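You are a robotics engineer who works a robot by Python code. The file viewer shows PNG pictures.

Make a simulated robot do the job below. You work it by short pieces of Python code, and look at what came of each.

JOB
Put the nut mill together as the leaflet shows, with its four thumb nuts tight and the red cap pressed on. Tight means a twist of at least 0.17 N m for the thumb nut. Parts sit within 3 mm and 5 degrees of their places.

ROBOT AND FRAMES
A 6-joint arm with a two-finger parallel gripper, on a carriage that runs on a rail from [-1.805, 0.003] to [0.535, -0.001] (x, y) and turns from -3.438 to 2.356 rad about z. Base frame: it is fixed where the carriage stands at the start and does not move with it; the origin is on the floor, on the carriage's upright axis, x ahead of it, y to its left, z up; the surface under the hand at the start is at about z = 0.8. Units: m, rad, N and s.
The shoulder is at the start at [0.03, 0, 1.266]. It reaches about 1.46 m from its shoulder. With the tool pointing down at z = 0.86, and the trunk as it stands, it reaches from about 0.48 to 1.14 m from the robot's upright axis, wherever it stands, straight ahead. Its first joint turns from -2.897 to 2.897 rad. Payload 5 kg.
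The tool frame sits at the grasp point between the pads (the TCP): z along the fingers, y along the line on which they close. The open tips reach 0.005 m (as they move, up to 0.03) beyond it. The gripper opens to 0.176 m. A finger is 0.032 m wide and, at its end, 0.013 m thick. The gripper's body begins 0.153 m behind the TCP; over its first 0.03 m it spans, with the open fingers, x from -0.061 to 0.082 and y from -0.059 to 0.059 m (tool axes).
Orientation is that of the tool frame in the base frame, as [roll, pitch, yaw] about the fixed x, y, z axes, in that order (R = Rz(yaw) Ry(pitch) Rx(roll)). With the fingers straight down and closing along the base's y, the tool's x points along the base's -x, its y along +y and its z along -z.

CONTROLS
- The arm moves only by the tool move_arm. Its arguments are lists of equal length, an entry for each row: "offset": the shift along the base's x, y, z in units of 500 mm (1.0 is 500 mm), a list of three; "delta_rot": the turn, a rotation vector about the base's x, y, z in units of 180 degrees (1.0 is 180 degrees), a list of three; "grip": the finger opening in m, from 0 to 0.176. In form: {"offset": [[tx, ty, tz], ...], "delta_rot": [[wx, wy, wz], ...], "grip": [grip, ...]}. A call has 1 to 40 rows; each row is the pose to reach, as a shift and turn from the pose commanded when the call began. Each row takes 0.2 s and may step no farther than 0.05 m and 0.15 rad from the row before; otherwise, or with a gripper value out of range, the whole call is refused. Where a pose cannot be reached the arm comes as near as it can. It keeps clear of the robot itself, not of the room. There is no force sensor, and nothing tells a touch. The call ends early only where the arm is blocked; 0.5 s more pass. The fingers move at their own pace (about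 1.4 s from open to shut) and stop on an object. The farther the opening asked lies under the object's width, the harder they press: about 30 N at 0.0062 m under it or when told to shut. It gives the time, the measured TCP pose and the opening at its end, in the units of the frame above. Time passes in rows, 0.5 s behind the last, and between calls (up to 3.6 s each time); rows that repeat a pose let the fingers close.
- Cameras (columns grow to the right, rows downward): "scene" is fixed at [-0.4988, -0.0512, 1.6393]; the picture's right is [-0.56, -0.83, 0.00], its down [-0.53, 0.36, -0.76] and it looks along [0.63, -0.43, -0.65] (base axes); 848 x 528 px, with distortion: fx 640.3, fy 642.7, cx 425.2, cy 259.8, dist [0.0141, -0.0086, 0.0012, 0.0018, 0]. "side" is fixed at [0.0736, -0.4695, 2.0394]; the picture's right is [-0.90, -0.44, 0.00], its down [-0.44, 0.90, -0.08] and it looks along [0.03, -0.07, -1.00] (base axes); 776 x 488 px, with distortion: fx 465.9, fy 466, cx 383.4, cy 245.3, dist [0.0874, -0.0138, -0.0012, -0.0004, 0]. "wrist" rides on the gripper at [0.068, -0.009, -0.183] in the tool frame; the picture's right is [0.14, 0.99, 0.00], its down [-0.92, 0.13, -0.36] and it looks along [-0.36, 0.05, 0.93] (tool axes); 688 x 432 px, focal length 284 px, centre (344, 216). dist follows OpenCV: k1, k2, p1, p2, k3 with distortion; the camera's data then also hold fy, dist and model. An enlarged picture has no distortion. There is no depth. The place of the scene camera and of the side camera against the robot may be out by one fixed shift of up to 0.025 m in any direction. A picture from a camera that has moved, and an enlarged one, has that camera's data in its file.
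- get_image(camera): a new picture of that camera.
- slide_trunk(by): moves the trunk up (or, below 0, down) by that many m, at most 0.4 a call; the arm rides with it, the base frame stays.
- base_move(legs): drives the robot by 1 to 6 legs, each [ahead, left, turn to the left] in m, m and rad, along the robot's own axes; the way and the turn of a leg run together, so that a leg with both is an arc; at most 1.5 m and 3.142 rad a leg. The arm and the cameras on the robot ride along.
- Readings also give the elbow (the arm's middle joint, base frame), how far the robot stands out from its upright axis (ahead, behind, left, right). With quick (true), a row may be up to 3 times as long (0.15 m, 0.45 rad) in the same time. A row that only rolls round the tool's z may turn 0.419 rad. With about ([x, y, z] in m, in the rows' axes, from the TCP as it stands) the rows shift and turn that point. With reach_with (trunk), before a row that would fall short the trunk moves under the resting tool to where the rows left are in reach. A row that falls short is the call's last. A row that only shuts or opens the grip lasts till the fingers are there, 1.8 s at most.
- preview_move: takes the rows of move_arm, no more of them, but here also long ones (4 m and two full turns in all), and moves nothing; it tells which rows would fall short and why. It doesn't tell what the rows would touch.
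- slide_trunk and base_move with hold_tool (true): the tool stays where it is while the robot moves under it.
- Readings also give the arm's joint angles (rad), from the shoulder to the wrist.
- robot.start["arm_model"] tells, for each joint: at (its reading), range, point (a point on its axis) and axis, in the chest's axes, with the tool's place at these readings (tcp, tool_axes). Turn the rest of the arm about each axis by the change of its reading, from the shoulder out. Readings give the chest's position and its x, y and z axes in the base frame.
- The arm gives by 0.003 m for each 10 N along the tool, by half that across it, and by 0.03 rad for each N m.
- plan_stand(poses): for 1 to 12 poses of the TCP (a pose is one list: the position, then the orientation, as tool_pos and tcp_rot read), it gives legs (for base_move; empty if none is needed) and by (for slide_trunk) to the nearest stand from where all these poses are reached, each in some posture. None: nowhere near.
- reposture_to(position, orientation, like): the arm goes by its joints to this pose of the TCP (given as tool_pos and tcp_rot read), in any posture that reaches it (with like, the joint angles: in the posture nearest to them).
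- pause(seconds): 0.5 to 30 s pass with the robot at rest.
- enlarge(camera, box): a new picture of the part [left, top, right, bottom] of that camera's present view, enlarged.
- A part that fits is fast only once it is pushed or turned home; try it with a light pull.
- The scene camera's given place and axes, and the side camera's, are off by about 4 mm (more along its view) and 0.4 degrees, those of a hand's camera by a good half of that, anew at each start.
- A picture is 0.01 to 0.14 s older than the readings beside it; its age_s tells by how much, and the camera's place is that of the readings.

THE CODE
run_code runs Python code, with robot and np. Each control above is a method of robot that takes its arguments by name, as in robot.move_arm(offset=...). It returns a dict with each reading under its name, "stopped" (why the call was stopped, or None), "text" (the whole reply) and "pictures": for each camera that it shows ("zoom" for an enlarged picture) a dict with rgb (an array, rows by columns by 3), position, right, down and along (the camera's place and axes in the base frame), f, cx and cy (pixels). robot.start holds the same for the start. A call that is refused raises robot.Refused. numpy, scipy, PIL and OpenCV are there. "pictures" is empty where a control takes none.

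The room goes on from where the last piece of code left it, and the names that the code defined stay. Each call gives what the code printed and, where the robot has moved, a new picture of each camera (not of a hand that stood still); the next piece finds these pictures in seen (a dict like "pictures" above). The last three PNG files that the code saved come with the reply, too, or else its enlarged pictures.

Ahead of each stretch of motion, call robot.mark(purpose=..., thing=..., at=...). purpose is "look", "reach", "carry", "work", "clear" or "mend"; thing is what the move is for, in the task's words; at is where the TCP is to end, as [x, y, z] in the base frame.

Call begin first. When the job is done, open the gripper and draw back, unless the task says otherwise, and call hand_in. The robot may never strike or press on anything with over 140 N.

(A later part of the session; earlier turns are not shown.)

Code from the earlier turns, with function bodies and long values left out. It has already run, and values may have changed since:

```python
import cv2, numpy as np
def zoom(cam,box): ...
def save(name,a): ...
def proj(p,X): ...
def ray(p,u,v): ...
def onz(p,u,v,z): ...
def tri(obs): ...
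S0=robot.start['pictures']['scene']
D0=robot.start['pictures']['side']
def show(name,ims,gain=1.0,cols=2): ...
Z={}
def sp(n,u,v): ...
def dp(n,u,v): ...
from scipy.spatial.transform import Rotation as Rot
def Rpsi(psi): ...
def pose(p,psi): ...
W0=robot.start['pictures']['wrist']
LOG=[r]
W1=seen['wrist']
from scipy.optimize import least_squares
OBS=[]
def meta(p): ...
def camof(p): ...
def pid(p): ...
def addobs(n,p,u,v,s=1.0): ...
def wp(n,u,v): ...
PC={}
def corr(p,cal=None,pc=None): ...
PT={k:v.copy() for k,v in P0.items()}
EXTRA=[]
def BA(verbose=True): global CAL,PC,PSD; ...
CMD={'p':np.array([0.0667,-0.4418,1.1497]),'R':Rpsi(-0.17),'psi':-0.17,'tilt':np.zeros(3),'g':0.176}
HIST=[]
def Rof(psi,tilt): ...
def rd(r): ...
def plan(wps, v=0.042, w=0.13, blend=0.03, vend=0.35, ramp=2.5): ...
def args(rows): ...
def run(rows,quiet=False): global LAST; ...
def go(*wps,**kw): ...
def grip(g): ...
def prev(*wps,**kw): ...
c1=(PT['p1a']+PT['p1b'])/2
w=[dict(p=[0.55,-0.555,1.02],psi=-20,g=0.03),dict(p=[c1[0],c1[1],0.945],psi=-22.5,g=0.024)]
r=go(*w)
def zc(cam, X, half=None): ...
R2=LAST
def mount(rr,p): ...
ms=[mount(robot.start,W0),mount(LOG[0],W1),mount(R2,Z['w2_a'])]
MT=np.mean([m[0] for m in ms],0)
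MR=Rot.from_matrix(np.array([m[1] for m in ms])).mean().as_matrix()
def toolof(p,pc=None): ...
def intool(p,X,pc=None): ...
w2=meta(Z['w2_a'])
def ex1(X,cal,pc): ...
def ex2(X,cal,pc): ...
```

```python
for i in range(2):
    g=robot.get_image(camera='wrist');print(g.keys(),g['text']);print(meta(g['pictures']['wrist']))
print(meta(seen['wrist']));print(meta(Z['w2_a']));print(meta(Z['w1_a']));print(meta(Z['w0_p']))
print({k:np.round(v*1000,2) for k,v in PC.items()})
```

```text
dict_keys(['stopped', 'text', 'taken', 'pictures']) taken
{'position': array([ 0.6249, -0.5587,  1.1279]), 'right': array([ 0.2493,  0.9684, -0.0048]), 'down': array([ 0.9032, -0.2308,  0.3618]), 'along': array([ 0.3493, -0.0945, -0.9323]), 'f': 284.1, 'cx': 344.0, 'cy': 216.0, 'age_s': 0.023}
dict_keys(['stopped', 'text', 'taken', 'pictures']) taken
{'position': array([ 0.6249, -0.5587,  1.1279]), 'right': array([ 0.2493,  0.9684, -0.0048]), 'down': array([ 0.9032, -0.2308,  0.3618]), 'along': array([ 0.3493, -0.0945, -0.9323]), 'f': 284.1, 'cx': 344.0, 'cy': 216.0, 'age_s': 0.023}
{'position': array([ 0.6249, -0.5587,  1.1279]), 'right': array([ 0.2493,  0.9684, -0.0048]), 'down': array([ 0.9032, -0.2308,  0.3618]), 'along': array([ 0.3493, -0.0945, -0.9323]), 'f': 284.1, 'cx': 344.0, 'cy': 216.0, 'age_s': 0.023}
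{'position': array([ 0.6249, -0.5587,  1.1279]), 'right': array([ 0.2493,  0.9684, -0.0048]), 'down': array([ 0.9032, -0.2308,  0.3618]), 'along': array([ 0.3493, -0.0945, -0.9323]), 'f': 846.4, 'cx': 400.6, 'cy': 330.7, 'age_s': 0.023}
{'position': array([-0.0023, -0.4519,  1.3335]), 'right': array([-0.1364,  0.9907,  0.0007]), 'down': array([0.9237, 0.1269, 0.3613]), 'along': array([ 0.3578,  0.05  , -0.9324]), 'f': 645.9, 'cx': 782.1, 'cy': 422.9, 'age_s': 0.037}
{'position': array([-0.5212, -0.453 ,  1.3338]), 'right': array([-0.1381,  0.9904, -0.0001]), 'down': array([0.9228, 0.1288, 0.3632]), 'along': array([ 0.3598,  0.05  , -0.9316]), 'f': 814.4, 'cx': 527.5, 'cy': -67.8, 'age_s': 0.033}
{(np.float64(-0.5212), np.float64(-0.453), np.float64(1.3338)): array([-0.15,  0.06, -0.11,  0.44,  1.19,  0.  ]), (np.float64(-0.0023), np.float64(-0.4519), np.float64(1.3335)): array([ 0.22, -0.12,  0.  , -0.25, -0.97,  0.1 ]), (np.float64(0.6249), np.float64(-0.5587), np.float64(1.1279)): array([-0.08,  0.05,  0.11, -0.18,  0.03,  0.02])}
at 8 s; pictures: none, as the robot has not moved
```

```python
MT=np.array([0.068,-0.0098,-0.1835])
OFF=np.zeros(3)
def fuse(cp,cR,rr,pic):
    t,R=rd(rr);Rc=np.stack([pic['right'],pic['down'],pic['along']],1);Rp=Rot.from_matrix(Rc@MR.T)
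    Rm=Rot.from_quat([cR.as_quat(),R.as_quat(),Rp.as_quat()]).mean([1,1,0.5])
    tp=pic['position']-Rp.apply(MT)
    return (cp+t+0.5*tp)/2.5,Rm
def setpose(p,T):
    q=dict(p);t,R=T;Rc=R.as_matrix()@MR
    q['position']=t+R.apply(MT);q['right'],q['down'],q['along']=Rc.T;return q
TP={pid(W0):(np.array([-0.4530,-0.4421,1.1498]),Rpsi(0)),pid(W1):fuse(np.array([0.0667,-0.4418,1.1497]),Rpsi(-0.17),LOG[0],W1),pid(w2):fuse(CMD['p'],CMD['R'],R2,w2)}
new=[]
for o in OBS:
    if o[1]=='wrist': q=setpose(o[3],TP[o[2]]);o=(o[0],o[1],pid(q),q)+o[4:]
    new.append(o)
OBS[:]=new;w2=setpose(w2,TP[pid(w2)]);PC={}
for k in list(Z):
    if k[0]=='w': Z[k]=setpose(Z[k],TP[pid(Z[k])])
def wz(box=None):
    p=robot.get_image(camera='wrist')['pictures']['wrist'] if box is None else zoom('wrist',box)
    if pid(p) not in TP: TP[pid(p)]=fuse(CMD['p']+OFF,CMD['R'],LAST,p)
    return setpose(p,TP[pid(p)])
def zc(cam,X,half=None):
    p={'scene':S0,'side':D0}.get(cam)
    if p is None: p=wz()
    h,w=p['rgb'].shape[:2]
    u,v=proj(corr(p),X)[0]
    if half is None: half=w/12
    hv=half*h/w
    u=np.clip(u,half,w-half);v=np.clip(v,hv,h-hv);b=[u-half,v-hv,u+half,v+hv]
    return wz(b) if cam=='wrist' else zoom(cam,b)
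# open-finger joints, first stop
for n,o in [('f0_dm',wp('w0_l',334,93)),('f0_mm',wp('w0_l',135,167)),('f0_dp',wp('w0_r',1229,117)),('f0_mp',wp('w0_r',1416,232)),('f0_dm',dp('d_hand',428,71)),('f0_mm',dp('d_hand',496,89)),('f0_dp',dp('d_hand',256,468)),
 ('f1_dp',sp('s1_hand',1142,952)),('f1_mp',sp('s1_hand',1135,879)),('f1_dm',sp('s1_hand',1424,842)),('f1_mm',sp('s1_hand',1431,773))]:
    if n[:2]=='f1': addobs(n,*o,1.2)
w0=meta(Z['w0_l']);w1=meta(Z['w1_a'])
for n,k,u,v in [('f1_dm','w0_l',334,93),('f1_mm','w0_l',135,167),('f1_dp','w0_r',1229-848,117),('f1_mp','w0_r',1416-848,232)]:
    q=dict(meta(Z[k]));q.update({a:w1[a] for a in('position','right','down','along')});addobs(n,q,u,v,1.5)
def ex3(X,cal,pc):
    o=[]
    for a in 'dm':
        A=intool(w1,X['f1_%sp'%a],pc);B=intool(w1,X['f1_%sm'%a],pc);Cc=intool(w2,X['f2_%sm'%a],pc)
        o+=[(A[1]+B[1])/0.0005,(A[0]-B[0])/0.0002,(A[2]-B[2])/0.0003,(A[0]-Cc[0])/0.0002]
    return np.array(o)
EXTRA[:]=[ex1,ex2,ex3]
BA()
for n in PT:
    if n[:2]=='f2': print(n,intool(w2,PT[n]))
    elif n[:2]=='f1': print(n,intool(w1,PT[n]))
    elif n[:4]=='stud' or n[:2]=='h1': print(n,PT[n],np.round(PSD[n]*1000,1))
for i in '123':
    a,b=PT['p%sa'%i],PT['p%sb'%i];print((a+b)/2,np.linalg.norm(a-b),np.degrees(np.arctan2(*(a-b)[1::-1])))
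print(intool(w2,(PT['p1a']+PT['p1b'])/2),toolof(w2)[0],CMD['p'])
```

```text
scene [ 1.16  6.82 -1.01 -6.7   6.16  1.21] +- [2.37 1.44 2.45 1.28 1.3  1.44]
side [ 7.55  3.76 -5.84 -3.2  -1.93  2.08] +- [3.99 2.39 2.33 2.54 2.66 1.12]
wrist [-3.95 -0.54 -0.33  1.12  0.88  2.26] +- [0.35 1.79 1.95 1.37 1.65 1.05]
rms 0.5035049204740293
bad [('p2b', 'side', array([-0.1,  3.4])), ('p3b', 'side', array([-2.6,  0.3]))]
studA [ 0.3496 -0.6231  0.895 ] [1.8 0.8 2.2]
studB [ 0.2245 -0.623   0.8951] [1.8 0.8 2.2]
studC [ 0.2248 -0.4981  0.8951] [1.8 0.7 2.2]
studD [ 0.3496 -0.4981  0.895 ] [1.8 0.7 2.2]
h1 [ 0.5612 -0.5222  0.8077] [1.8 0.8 2.1]
f2_dm [ 0.0179 -0.0301 -0.0153]
f2_dp [ 0.0179  0.03   -0.0152]
f2_mm [ 0.0179 -0.0314 -0.0649]
f2_mp [ 0.0178  0.0313 -0.065 ]
f2_tm [ 0.0162 -0.013   0.0296]
f2_tp [0.0164 0.0128 0.029 ]
f1_dm [ 0.0178 -0.106  -0.0402]
f1_dp [ 0.0178  0.1063 -0.0401]
f1_mm [ 0.0179 -0.1073 -0.0901]
f1_mp [ 0.0179  0.1073 -0.09  ]
[ 0.6975 -0.5843  0.8659] 0.10559975021990689 -22.335933313638087
[ 0.68   -0.6256  0.8662] 0.10465602889937986 -22.7063704886052
[ 0.6625 -0.667   0.8655] 0.10610250529215906 -22.491161125699687
[-0.0088 -0.0044  0.0789] [ 0.6911 -0.5768  0.9448] [ 0.6904 -0.5765  0.945 ]
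at 8 s; pictures: none, as the robot has not moved
```

```python
def tipz(g): return 0.0301-(0.094-np.sqrt(0.094**2-(g/2+0.018-0.042)**2))
print([round(tipz(g),4) for g in (0.005,0.024,0.05,0.11,0.148,0.176)])
OFF=np.array([0.0005,-0.0002,-0.0002])
c=(PT['p1a']+PT['p1b'])/2-OFF
robot.mark(purpose='reach',thing='wall panel',at=[c[0],c[1],0.868])
go(dict(p=[c[0],c[1],0.912],psi=-22.4,g=0.022,v=0.025),dict(p=[c[0],c[1],0.868],v=0.02))
r=grip(0.0)
Z['w3']=wz([260,80,430,290]);Z['s3']=zc('scene',c+[0,0,0.0])
show('a.png',[Z['w3'],Z['s3']],1.4)
```

```text
[np.float64(0.0276), np.float64(0.0293), np.float64(0.0301), np.float64(0.0248), np.float64(0.0157), np.float64(0.0049)]
t 9.4 n 6 pos [ 0.6974 -0.5845  0.8674] psi -22.4 err mm [ 0.4 -0.4 -0.6] mrad [-0.7  2.5 -1.6] open 0.0231 q6 -0.913 stop None
t 10.1 n 1 pos [ 0.6977 -0.5846  0.869 ] psi -22.4 err mm [ 0.7 -0.5  1. ] mrad [-0.7  2.5 -1.6] open 0.0079 q6 -0.918 stop None
at 10 s; pictures: scene, wrist, side, a.png
```

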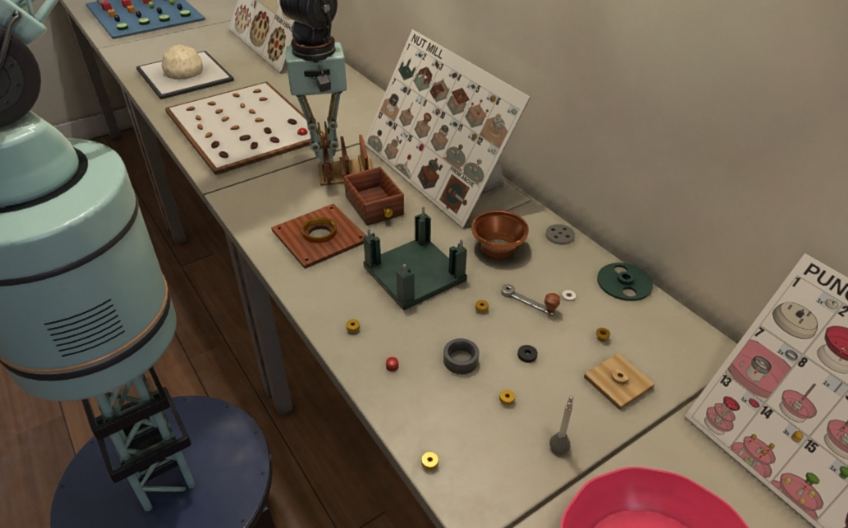

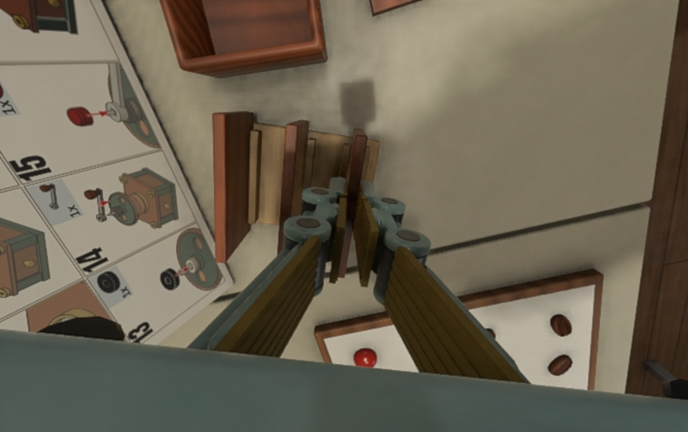

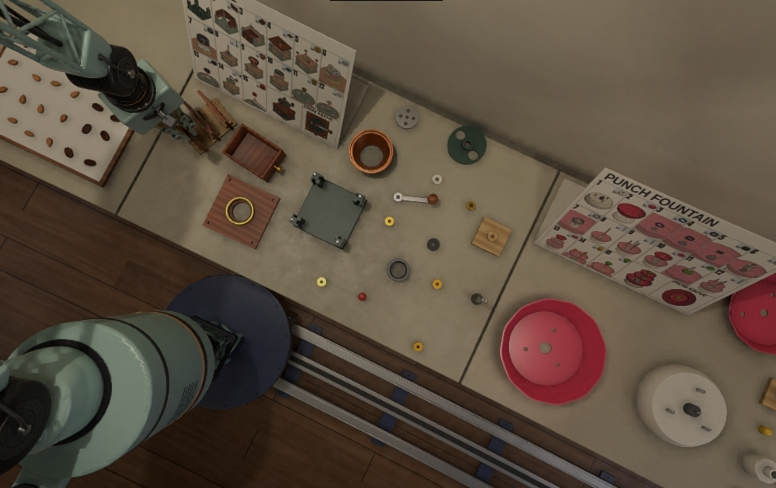

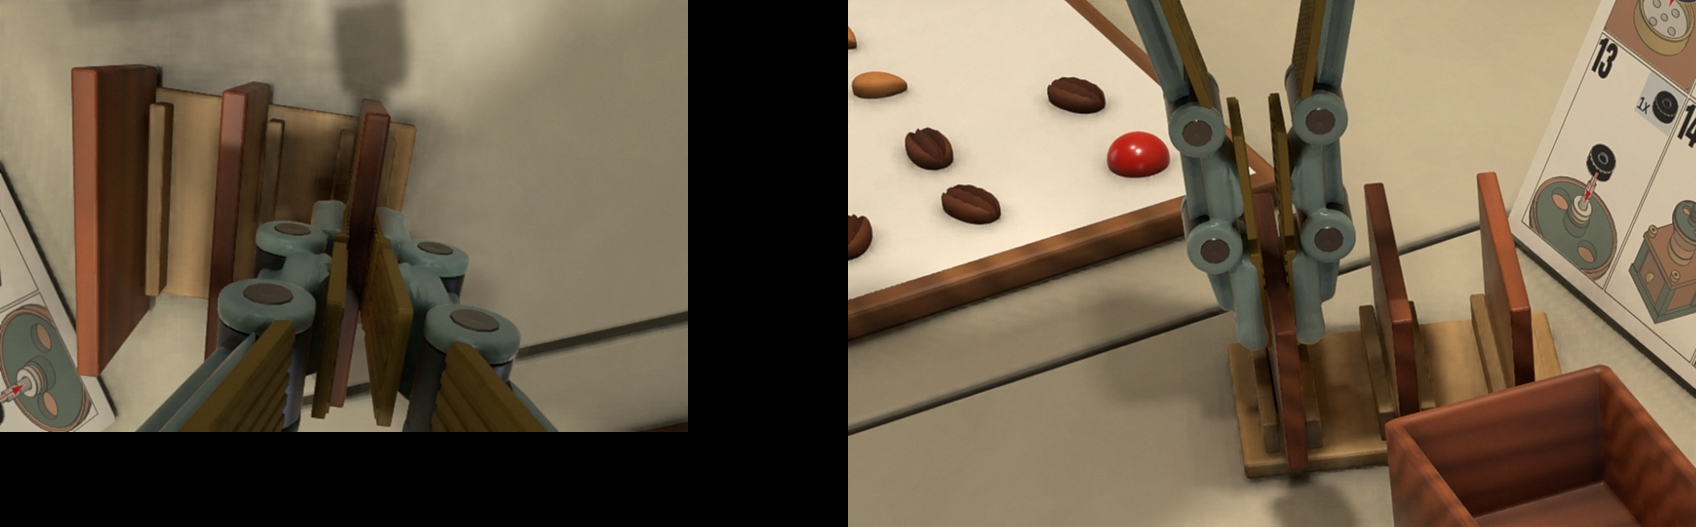

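```python
def ortho(p,c,half,n=500,yaw=0,raw=False):
    q=corr(p);s=np.linspace(-half,half,n);xx,yy=np.meshgrid(s,-s)
    ca,sa=np.cos(np.radians(yaw)),np.sin(np.radians(yaw))
    X=np.stack([c[0]+ca*xx-sa*yy,c[1]+sa*xx+ca*yy,np.full_like(xx,c[2])],-1).reshape(-1,3)
    m=proj(q,X).reshape(n,n,2).astype(np.float32)
    return cv2.remap(p['rgb'],m[...,0],m[...,1],cv2.INTER_CUBIC)
def gam(a,g=0.6): return 255*(np.clip(a,0,255)/255.)**g
def grid(im,half,step=0.005):
    im=np.ascontiguousarray(np.clip(im,0,255).astype(np.uint8));n=im.shape[0];k=int(half/step)
    for i in range(-k,k+1):
        for j in range(-k,k+1):
            u=int(round((i*step+half)/(2*half)*(n-1)));v=int(round((j*step+half)/(2*half)*(n-1)))
            cv2.circle(im,(u,v),2 if (i==0 or j==0) else 1,(255,0,0) if (i==0 or j==0) else (0,255,255),-1)
    return im
def draw(p,polys,col=(0,255,255),im=None):
    im=np.ascontiguousarray(p['rgb'].copy()) if im is None else im;q=corr(p)
    for P in polys:
        m=proj(q,P);cv2.polylines(im,[np.round(m*16).astype(np.int32)],False,col,1,cv2.LINE_AA,4)
    return im
# post top corner to get its height
X,e=tri([(corr(Z['s_base']),335,341),(corr(Z['d_base']),397,422)]);print(X,e)
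X,e=tri([(corr(Z['s_base']),372,375),(corr(Z['d_base']),437,441)]);print(X,e)
X,e=tri([(corr(Z['s_base']),369,497),(corr(Z['d_base']),457,455)]);print(X,e)
ims=[]
for k in 'BACD':
    c=PT['stud'+k].copy();c[2]=0.875
    ims.append(grid(gam(ortho(zc('side',c),c,0.025,420)),0.025))
for k in 'BACD':
    c=PT['stud'+k].copy();c[2]=0.875
    ims.append(grid(gam(ortho(zc('scene',c),c,0.025,420)),0.025))
show('a.png',ims,cols=4)
```

```text
[ 0.2376 -0.4889  0.8764] [8.214543231565702e-05, 8.214543231561565e-05]
[ 0.2167 -0.4902  0.8743] [0.0012117343508865994, 0.0012117343508867356]
[ 0.2132 -0.4878  0.8154] [0.0009166131399133671, 0.000916613139913569]
at 10 s; pictures: a.png
```

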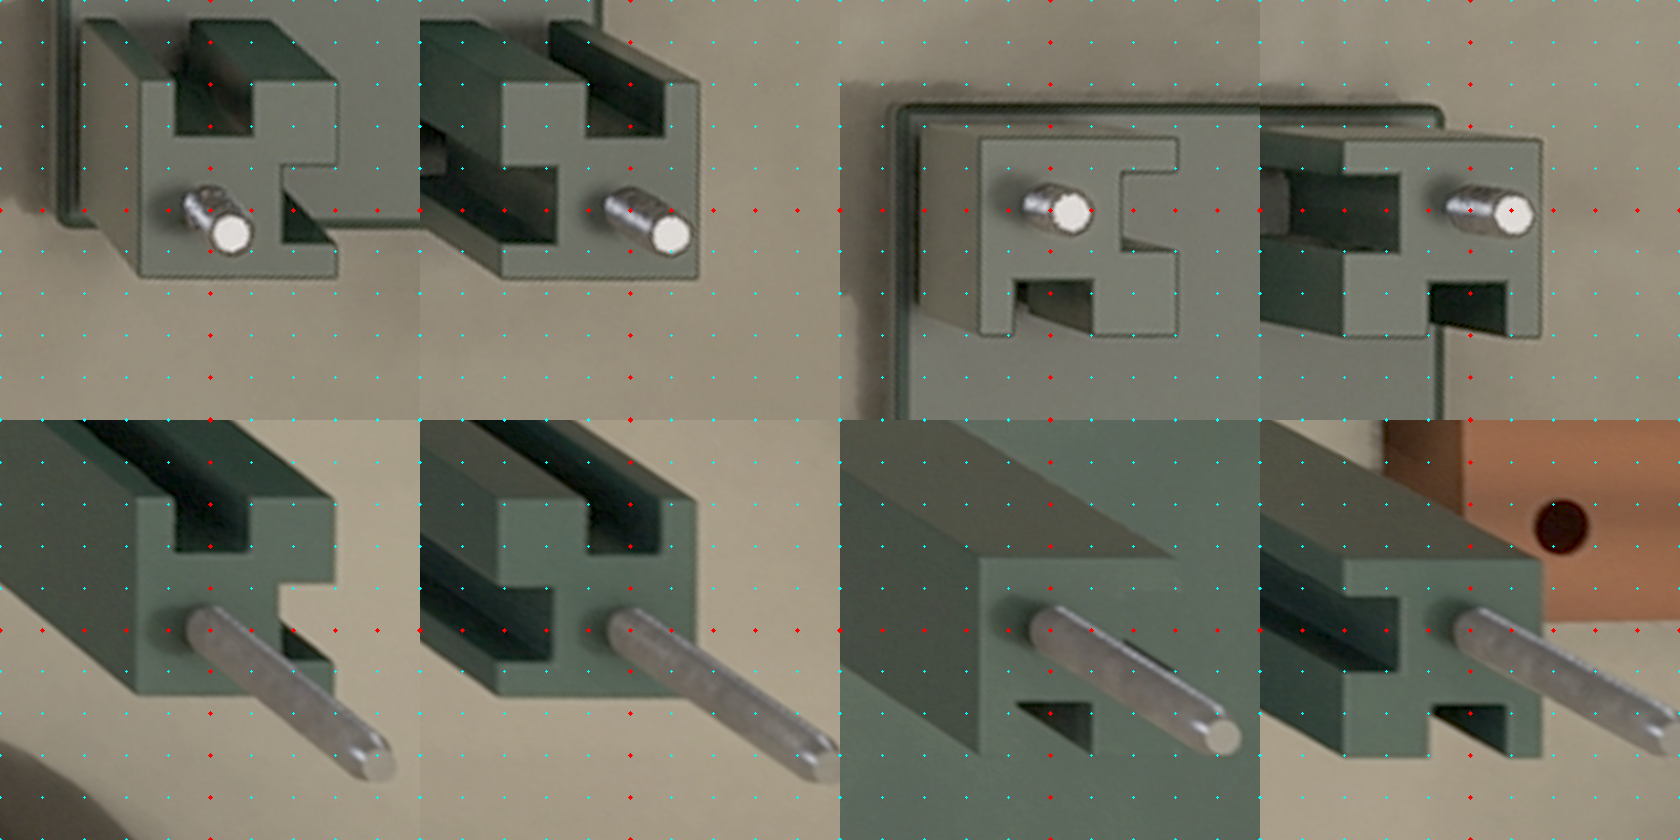

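```python
c=CMD['p'].copy();t=(PT['studA']+PT['studB'])/2-OFF
robot.mark(purpose='carry',thing='wall panel',at=[t[0],t[1],0.876])
go(dict(p=[c[0],c[1],0.92],v=0.025),dict(p=[c[0]-0.05,c[1],0.985]),dict(p=[t[0]+0.02,t[1],0.99],psi=0),dict(p=[t[0],t[1],0.975],v=0.03),dict(p=[t[0],t[1],0.95],v=0.02))
Z['w4']=wz([270,70,440,290]);Z['s4']=zc('scene',t+[0,0,0.0],75);Z['d4']=zc('side',t)
show('a.png',[Z['w4'],Z['s4'],Z['d4'],wz()],1.4)
```

```text
t 13.7 n 16 pos [ 0.2871 -0.6224  0.9503] psi 0.0 err mm [0.6 0.4 0.3] mrad [ 0.6  4.  -3.6] open 0.0079 q6 -1.958 stop None
at 14 s; pictures: scene, wrist, side, a.png
```

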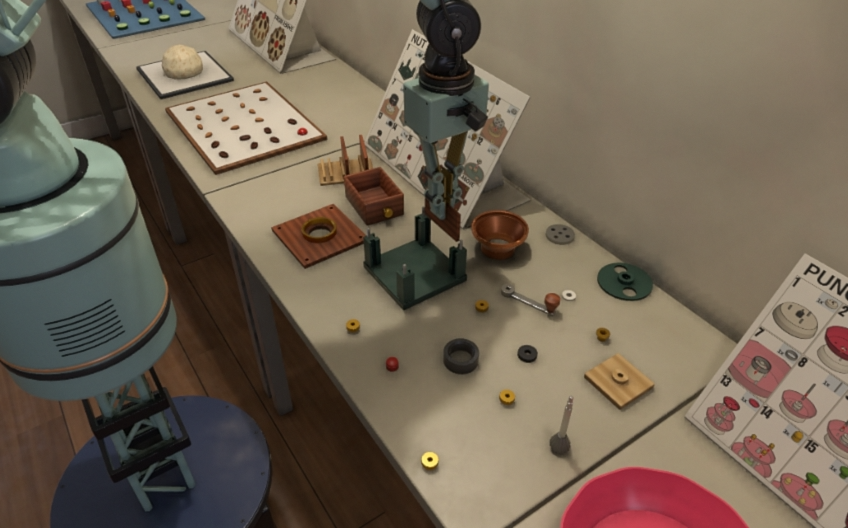

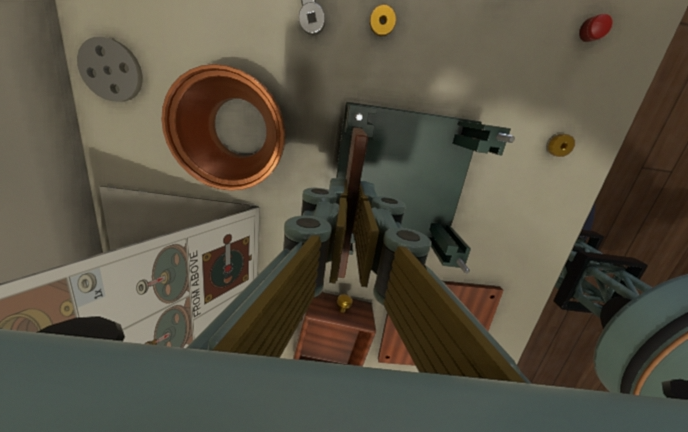

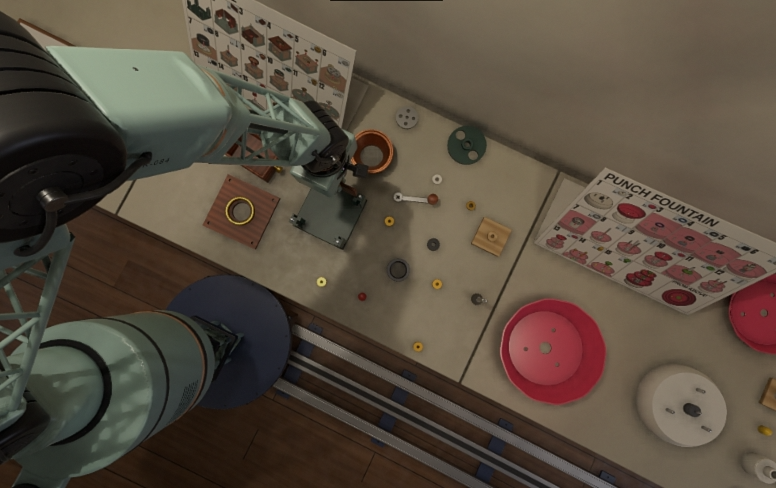

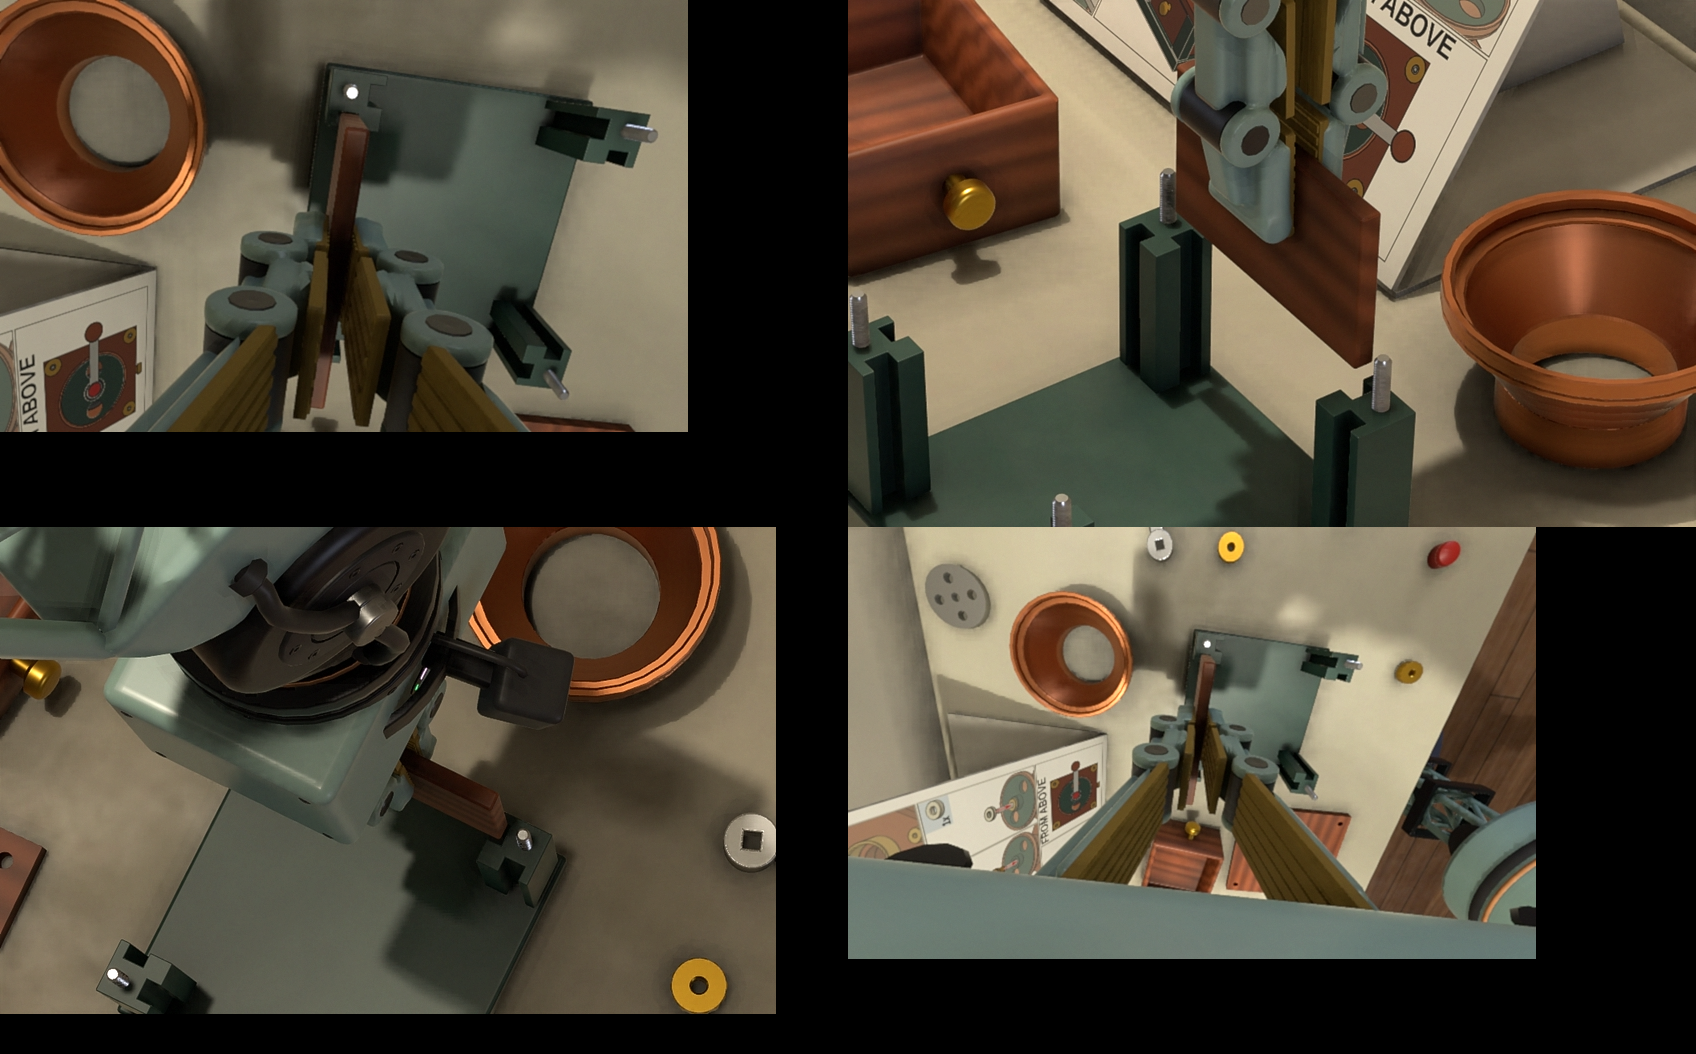

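```python
Z['w4a']=zc('wrist',PT['studB']+[0.01,0,0]);Z['w4b']=zc('wrist',PT['studC']);Z['w4c']=zc('wrist',PT['studD']);Z['w4d']=wz([285,0,405,72]);Z['w4e']=zc('wrist',PT['sieve']);Z['w4f']=wz([280,215,400,290])
show('a.png',[gam(Z[k]['rgb'],0.65) for k in('w4a','w4b','w4c','w4d','w4e','w4f')],cols=2)
Z['s4']=zc('scene',[0.287,-0.623,0.915]);Z['d4']=zc('side',[0.24,-0.623,0.89],40)
show('b.png',[gam(Z[k]['rgb'],0.65) for k in('s4','d4')])
```

```text
at 14 s; pictures: a.png, b.png
```

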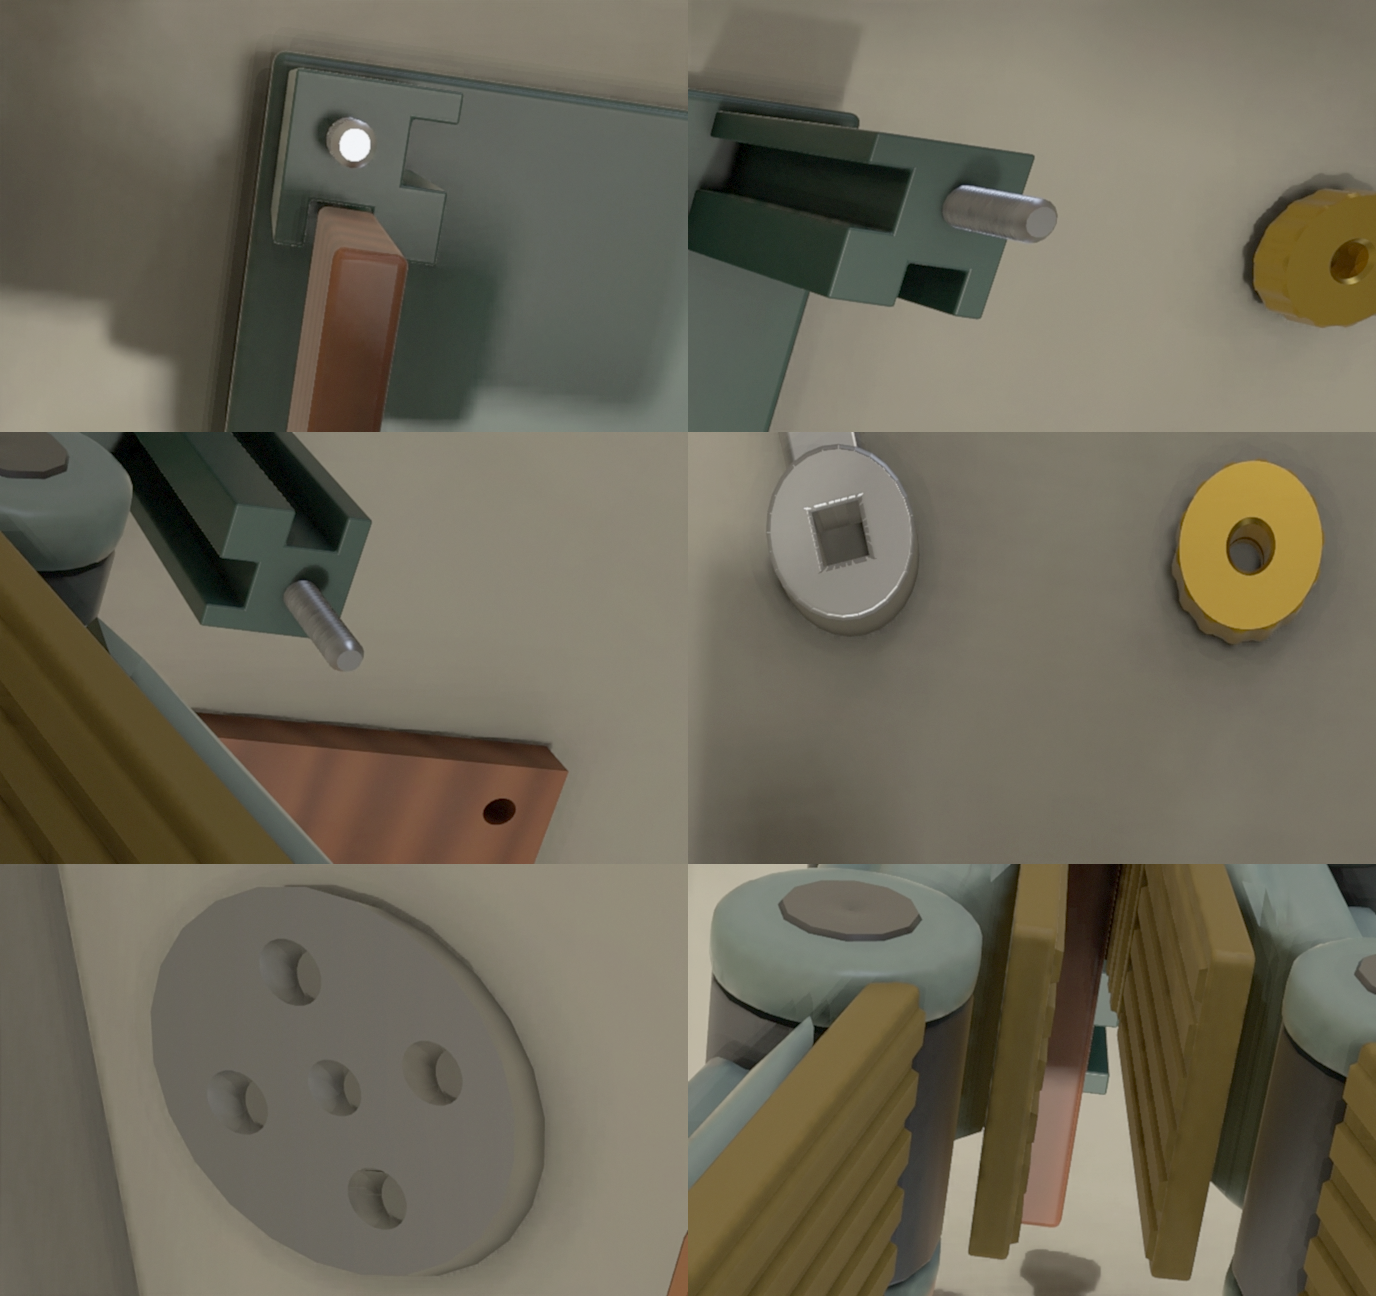

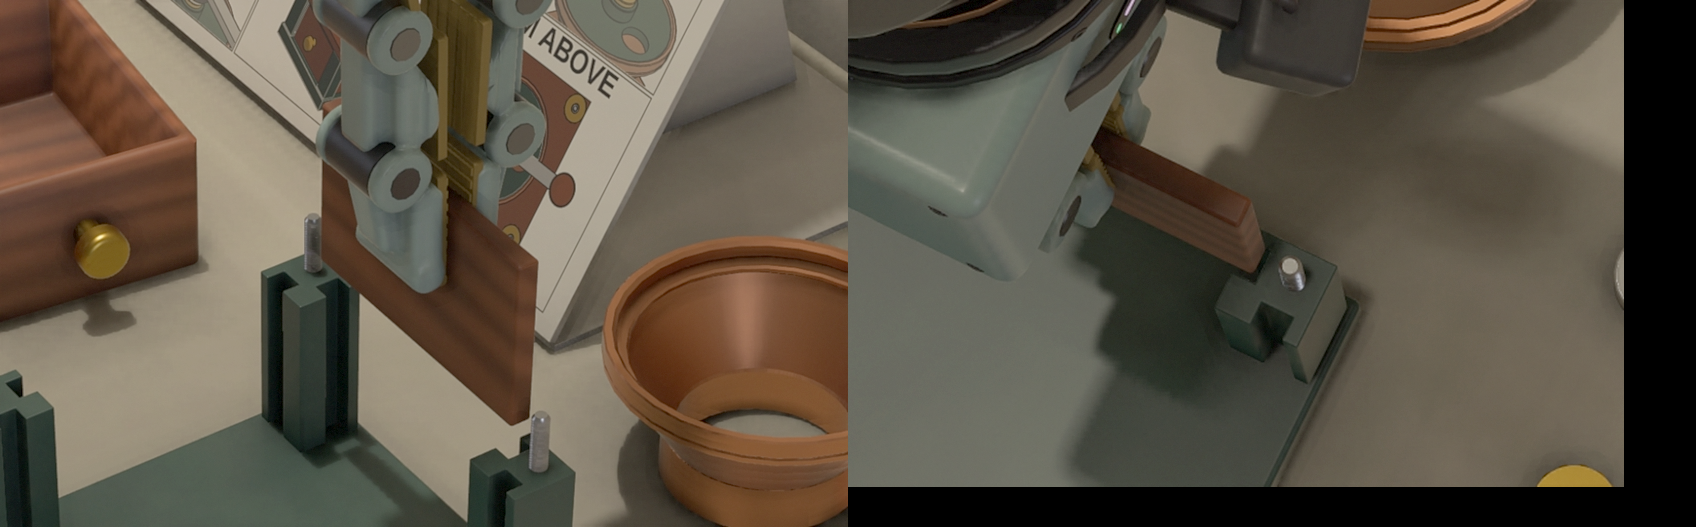

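```python
def wq(n,u,v): return (Z[n],u%688,v%432)
for n,o in [('studB',wq('w4a',354,145)),('studC',wq('w4b',1042,221)),('nut3',wq('w4b',1352,261)),('studD',wq('w4c',349,659)),('h3',wq('w4c',499,811)),('hub',wq('w4d',841,533)),('nut1',wq('w4d',1251,546)),('sieve',wq('w4e',334,1087)),
  ('f4_mm',wq('w4f',850,909)),('f4_dm',wp('w4',275,239)),('f4_dp',wp('w4',411,257)),('f4_mp',wp('w4',449,324)),
  ('f4_dp',sp('s4',405,184)),('f4_mp',sp('s4',405,43)),('f4_dm',sp('s4',520,138)),('f4_dp',dp('d4',1070-848,216))]: addobs(n,*o,1.5)
OBS[:]=[o for o in OBS if o[0]!='f4_mm']
w4=meta(Z['w4a'])
def ex4(X,cal,pc):
    A=intool(w4,X['f4_dp'],pc);B=intool(w4,X['f4_dm'],pc);Cc=intool(w2,X['f2_dm'],pc)
    return np.array([(A[1]+B[1])/0.0004,(A[0]-B[0])/0.0002,(A[2]-B[2])/0.0002,(A[0]-Cc[0])/0.0002])
EXTRA.append(ex4);BA()
for n in PT:
    if n[:2]=='f4': print(n,intool(w4,PT[n]))
    elif n[:4]=='stud': print(n,PT[n],np.round(PSD[n]*1000,1))
print({k:np.round(v*1000,2) for k,v in PC.items()}.values())
def fitbox(obs,c0,yaw0,dim0,dimsd=0.002,tiltsd=0.01):
    ob=[(corr(p),u,v,np.array(s)) for (p,u,v),s in obs]
    def f(x):
        R=Rot.from_rotvec([x[3],x[4],0])*Rot.from_euler('z',x[5])
        o=[(proj(p,x[:3]+R.apply(s*x[6:9]/2))[0]-[u,v])/1.5 for p,u,v,s in ob]
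        return np.r_[np.concatenate(o),(x[6:9]-dim0)/dimsd,x[3:5]/tiltsd,(x[5]-np.radians(yaw0))/0.01]
    s=least_squares(f,np.r_[c0,0,0,np.radians(yaw0),dim0],x_scale=0.001)
    x=s.x;print('centre',x[:3],'tilt deg',np.degrees(x[3:5]),'yaw',np.degrees(x[5]),'dim',x[6:9],'res',np.round(s.fun[:2*len(ob)]*1.5,1));return x
x=fitbox([(wq('w4a',318,206),(-1,-1,-1)),(wq('w4a',374,211),(-1,1,-1)),(wq('w4a',333,247),(-1,-1,1)),(wq('w4a',408,254),(-1,1,1)),(wq('w4f',1059,1227),(1,1,1)),
 (sp('s4',519,269),(-1,1,1)),(sp('s4',538,260),(-1,-1,1)),(sp('s4',511,427),(-1,1,-1)),(sp('s4',530,419),(-1,-1,-1)),(sp('s4',321,258),(1,1,-1)),(sp('s4',324,104),(1,1,1)),
 (dp('d4',1238-848,226),(-1,1,1)),(dp('d4',1252-848,197),(-1,-1,1)),(dp('d4',1252-848,277),(-1,1,-1))],[0.287,-0.623,0.92],0,np.array([0.106,0.0075,0.063]))
print((PT['studA']+PT['studB'])/2,toolof(w4)[0],CMD['p'],intool(w4,x[:3]))
```

```text
scene [ 1.51  6.35 -1.79 -5.71  6.1   0.02] +- [2.19 1.38 2.43 1.2  1.17 1.27]
side [ 7.13  5.58 -6.22 -1.25 -1.63  1.45] +- [2.84 2.15 2.3  2.05 2.02 1.03]
wrist [-3.67 -0.97 -0.51 -0.16 -0.19  1.86] +- [0.32 1.61 1.93 1.24 1.33 1.  ]
rms 0.5195486104474772
bad [('p1b', 'side', array([-2.5,  0.7])), ('p2b', 'side', array([-0.1,  3.4])), ('p3b', 'side', array([-2.7,  0.3]))]
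studA [ 0.3494 -0.623   0.8965] [1.6 0.6 2.1]
studB [ 0.2247 -0.6231  0.8966] [1.6 0.4 2.1]
studC [ 0.2246 -0.4978  0.8967] [1.6 0.5 2.1]
studD [ 0.3496 -0.498   0.8966] [1.6 0.5 2.1]
f4_dm [ 0.0183 -0.0215 -0.0172]
f4_dp [ 0.0183  0.0214 -0.0172]
f4_mp [ 0.0188  0.0225 -0.0678]
dict_values([array([ 0.04, -0.04,  0.01,  0.24,  0.22, -0.24]), array([ 0.2 ,  0.05,  0.07, -0.32, -0.21,  0.62]), array([-0.43, -0.04, -0.59,  0.44,  0.26, -0.36]), array([ 0.14,  0.03,  0.47, -0.72,  0.02,  0.31])])
centre [ 0.286  -0.6227  0.9185] tilt deg [ 0.3445 -0.0187] yaw -0.2075233756420247 dim [0.1053 0.0078 0.0613] res [ 0.5 -1.1  0.7  2.1  0.5 -1.9 -0.4  1.9 -0.5 -0.5 -0.  -0.9  1.9 -0.4 -0.3  0.5  1.  -0.2 -0.6  1.5 -2.  -0.7  0.1  1.1  0.5  1.4  0.6 -3.6]
[ 0.287  -0.623   0.8966] [ 0.2864 -0.6226  0.9494] [ 0.2865 -0.6228  0.95  ] [ 0.0003 -0.0002  0.0309]
at 14 s; pictures: none, as the robot has not moved
```

```python
p=CMD['p']+[0.001,-0.0004,0]
robot.mark(purpose='carry',thing='wall panel',at=[p[0],p[1],0.8765])
go(dict(p=[p[0],p[1],0.945],psi=0.2,v=0.005),dict(p=[p[0],p[1],0.93],v=0.007),dict(p=[p[0],p[1],0.885],v=0.015),dict(p=[p[0],p[1],0.8765],v=0.006))
show('a.png',[gam(zc('scene',[0.287,-0.623,0.86])['rgb'],0.7),gam(zc('wrist',PT['studB']+[0.01,0,0])['rgb'],0.7)])
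```

```text
t 16.0 n 10 pos [ 0.2887 -0.6225  0.8763] psi 0.2 err mm [ 1.2  0.7 -0.2] mrad [2.6 3.  0.1] open 0.0079 q6 -1.958 stop None
at 16 s; pictures: scene, wrist, side, a.png
```

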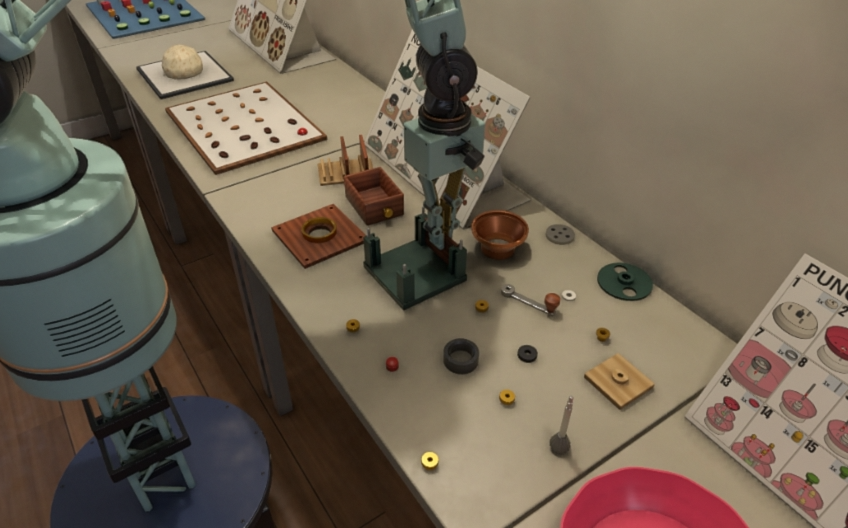

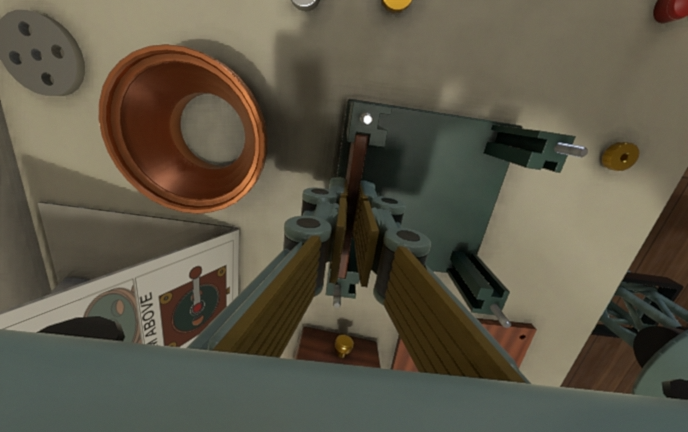

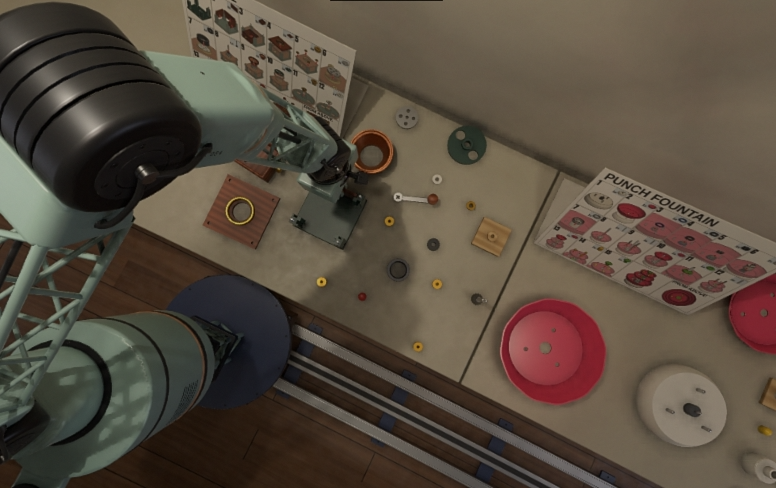

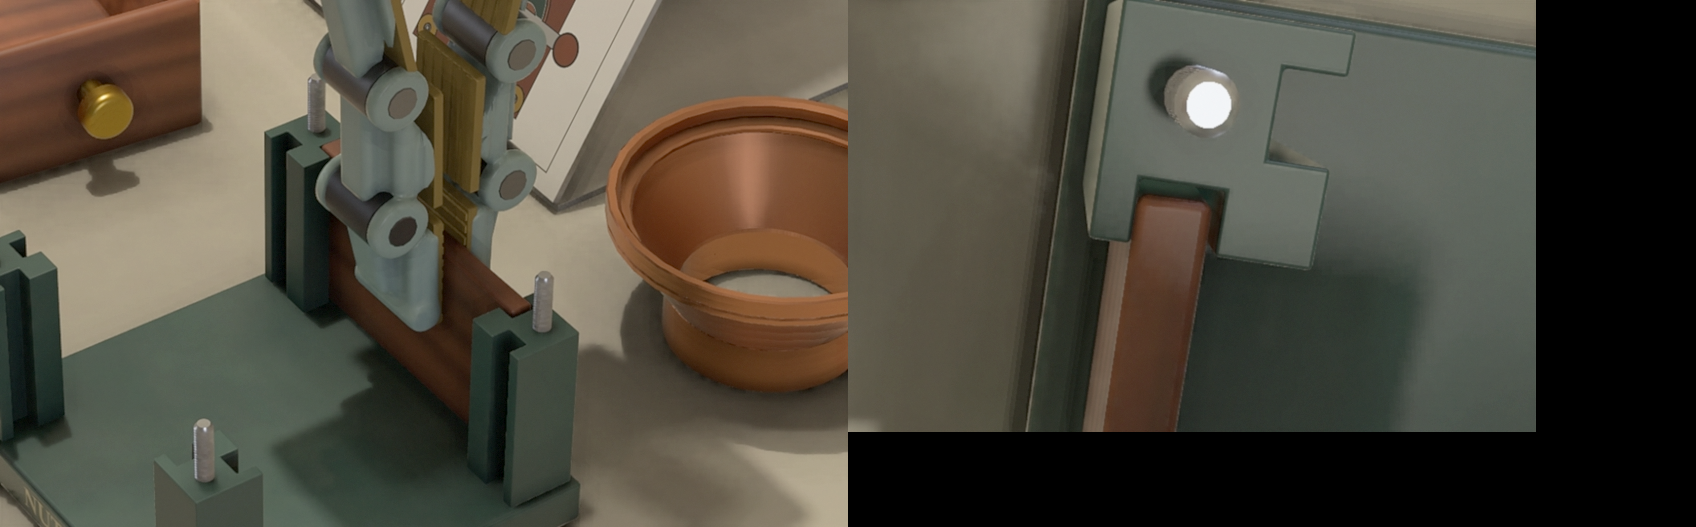

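```python
for k,n in zip('abcdef',['studB','studC','studD','studA','sieve','nut3']): Z['w5'+k]=zc('wrist',PT[n])
show('b.png',[gam(Z['w5'+k]['rgb'],0.65) for k in 'abcdef'],cols=2)
p=CMD['p'].copy()
robot.mark(purpose='clear',thing='wall panel',at=[p[0],p[1],0.945])
grip(0.022)
c=(PT['p2a']+PT['p2b'])/2;print(c,(PT['p1a']+PT['p1b']+PT['p3a']+PT['p3b'])/4);zg=c[2]+0.002;c=c-OFF
robot.mark(purpose='reach',thing='wall panel',at=[c[0],c[1],zg])
go(dict(p=[p[0],p[1],0.945],v=0.03),dict(p=[p[0]+0.08,p[1],0.965]),dict(p=[c[0]-0.03,c[1],0.945],psi=-22.5),dict(p=[c[0],c[1],0.925],v=0.03),dict(p=[c[0],c[1],zg],v=0.02))
Z['w6']=wz([260,80,430,290]);Z['s6']=zc('scene',c)
show('a.png',[Z['w6'],Z['s6']],1.4)
```

```text
t 16.5 n 1 pos [ 0.2887 -0.6226  0.8762] psi 0.2 err mm [ 1.2  0.6 -0.3] mrad [2.6 3.  0.1] open 0.0221 q6 -1.958 stop None
[ 0.6799 -0.6255  0.8672] [ 0.6799 -0.6256  0.8668]
t 20.4 n 17 pos [ 0.6796 -0.6264  0.8702] psi -22.5 err mm [ 0.2 -1.1  1. ] mrad [0.6 3.  2.1] open 0.0214 q6 -0.97 stop None
at 20 s; pictures: scene, wrist, side, b.png, a.png
```

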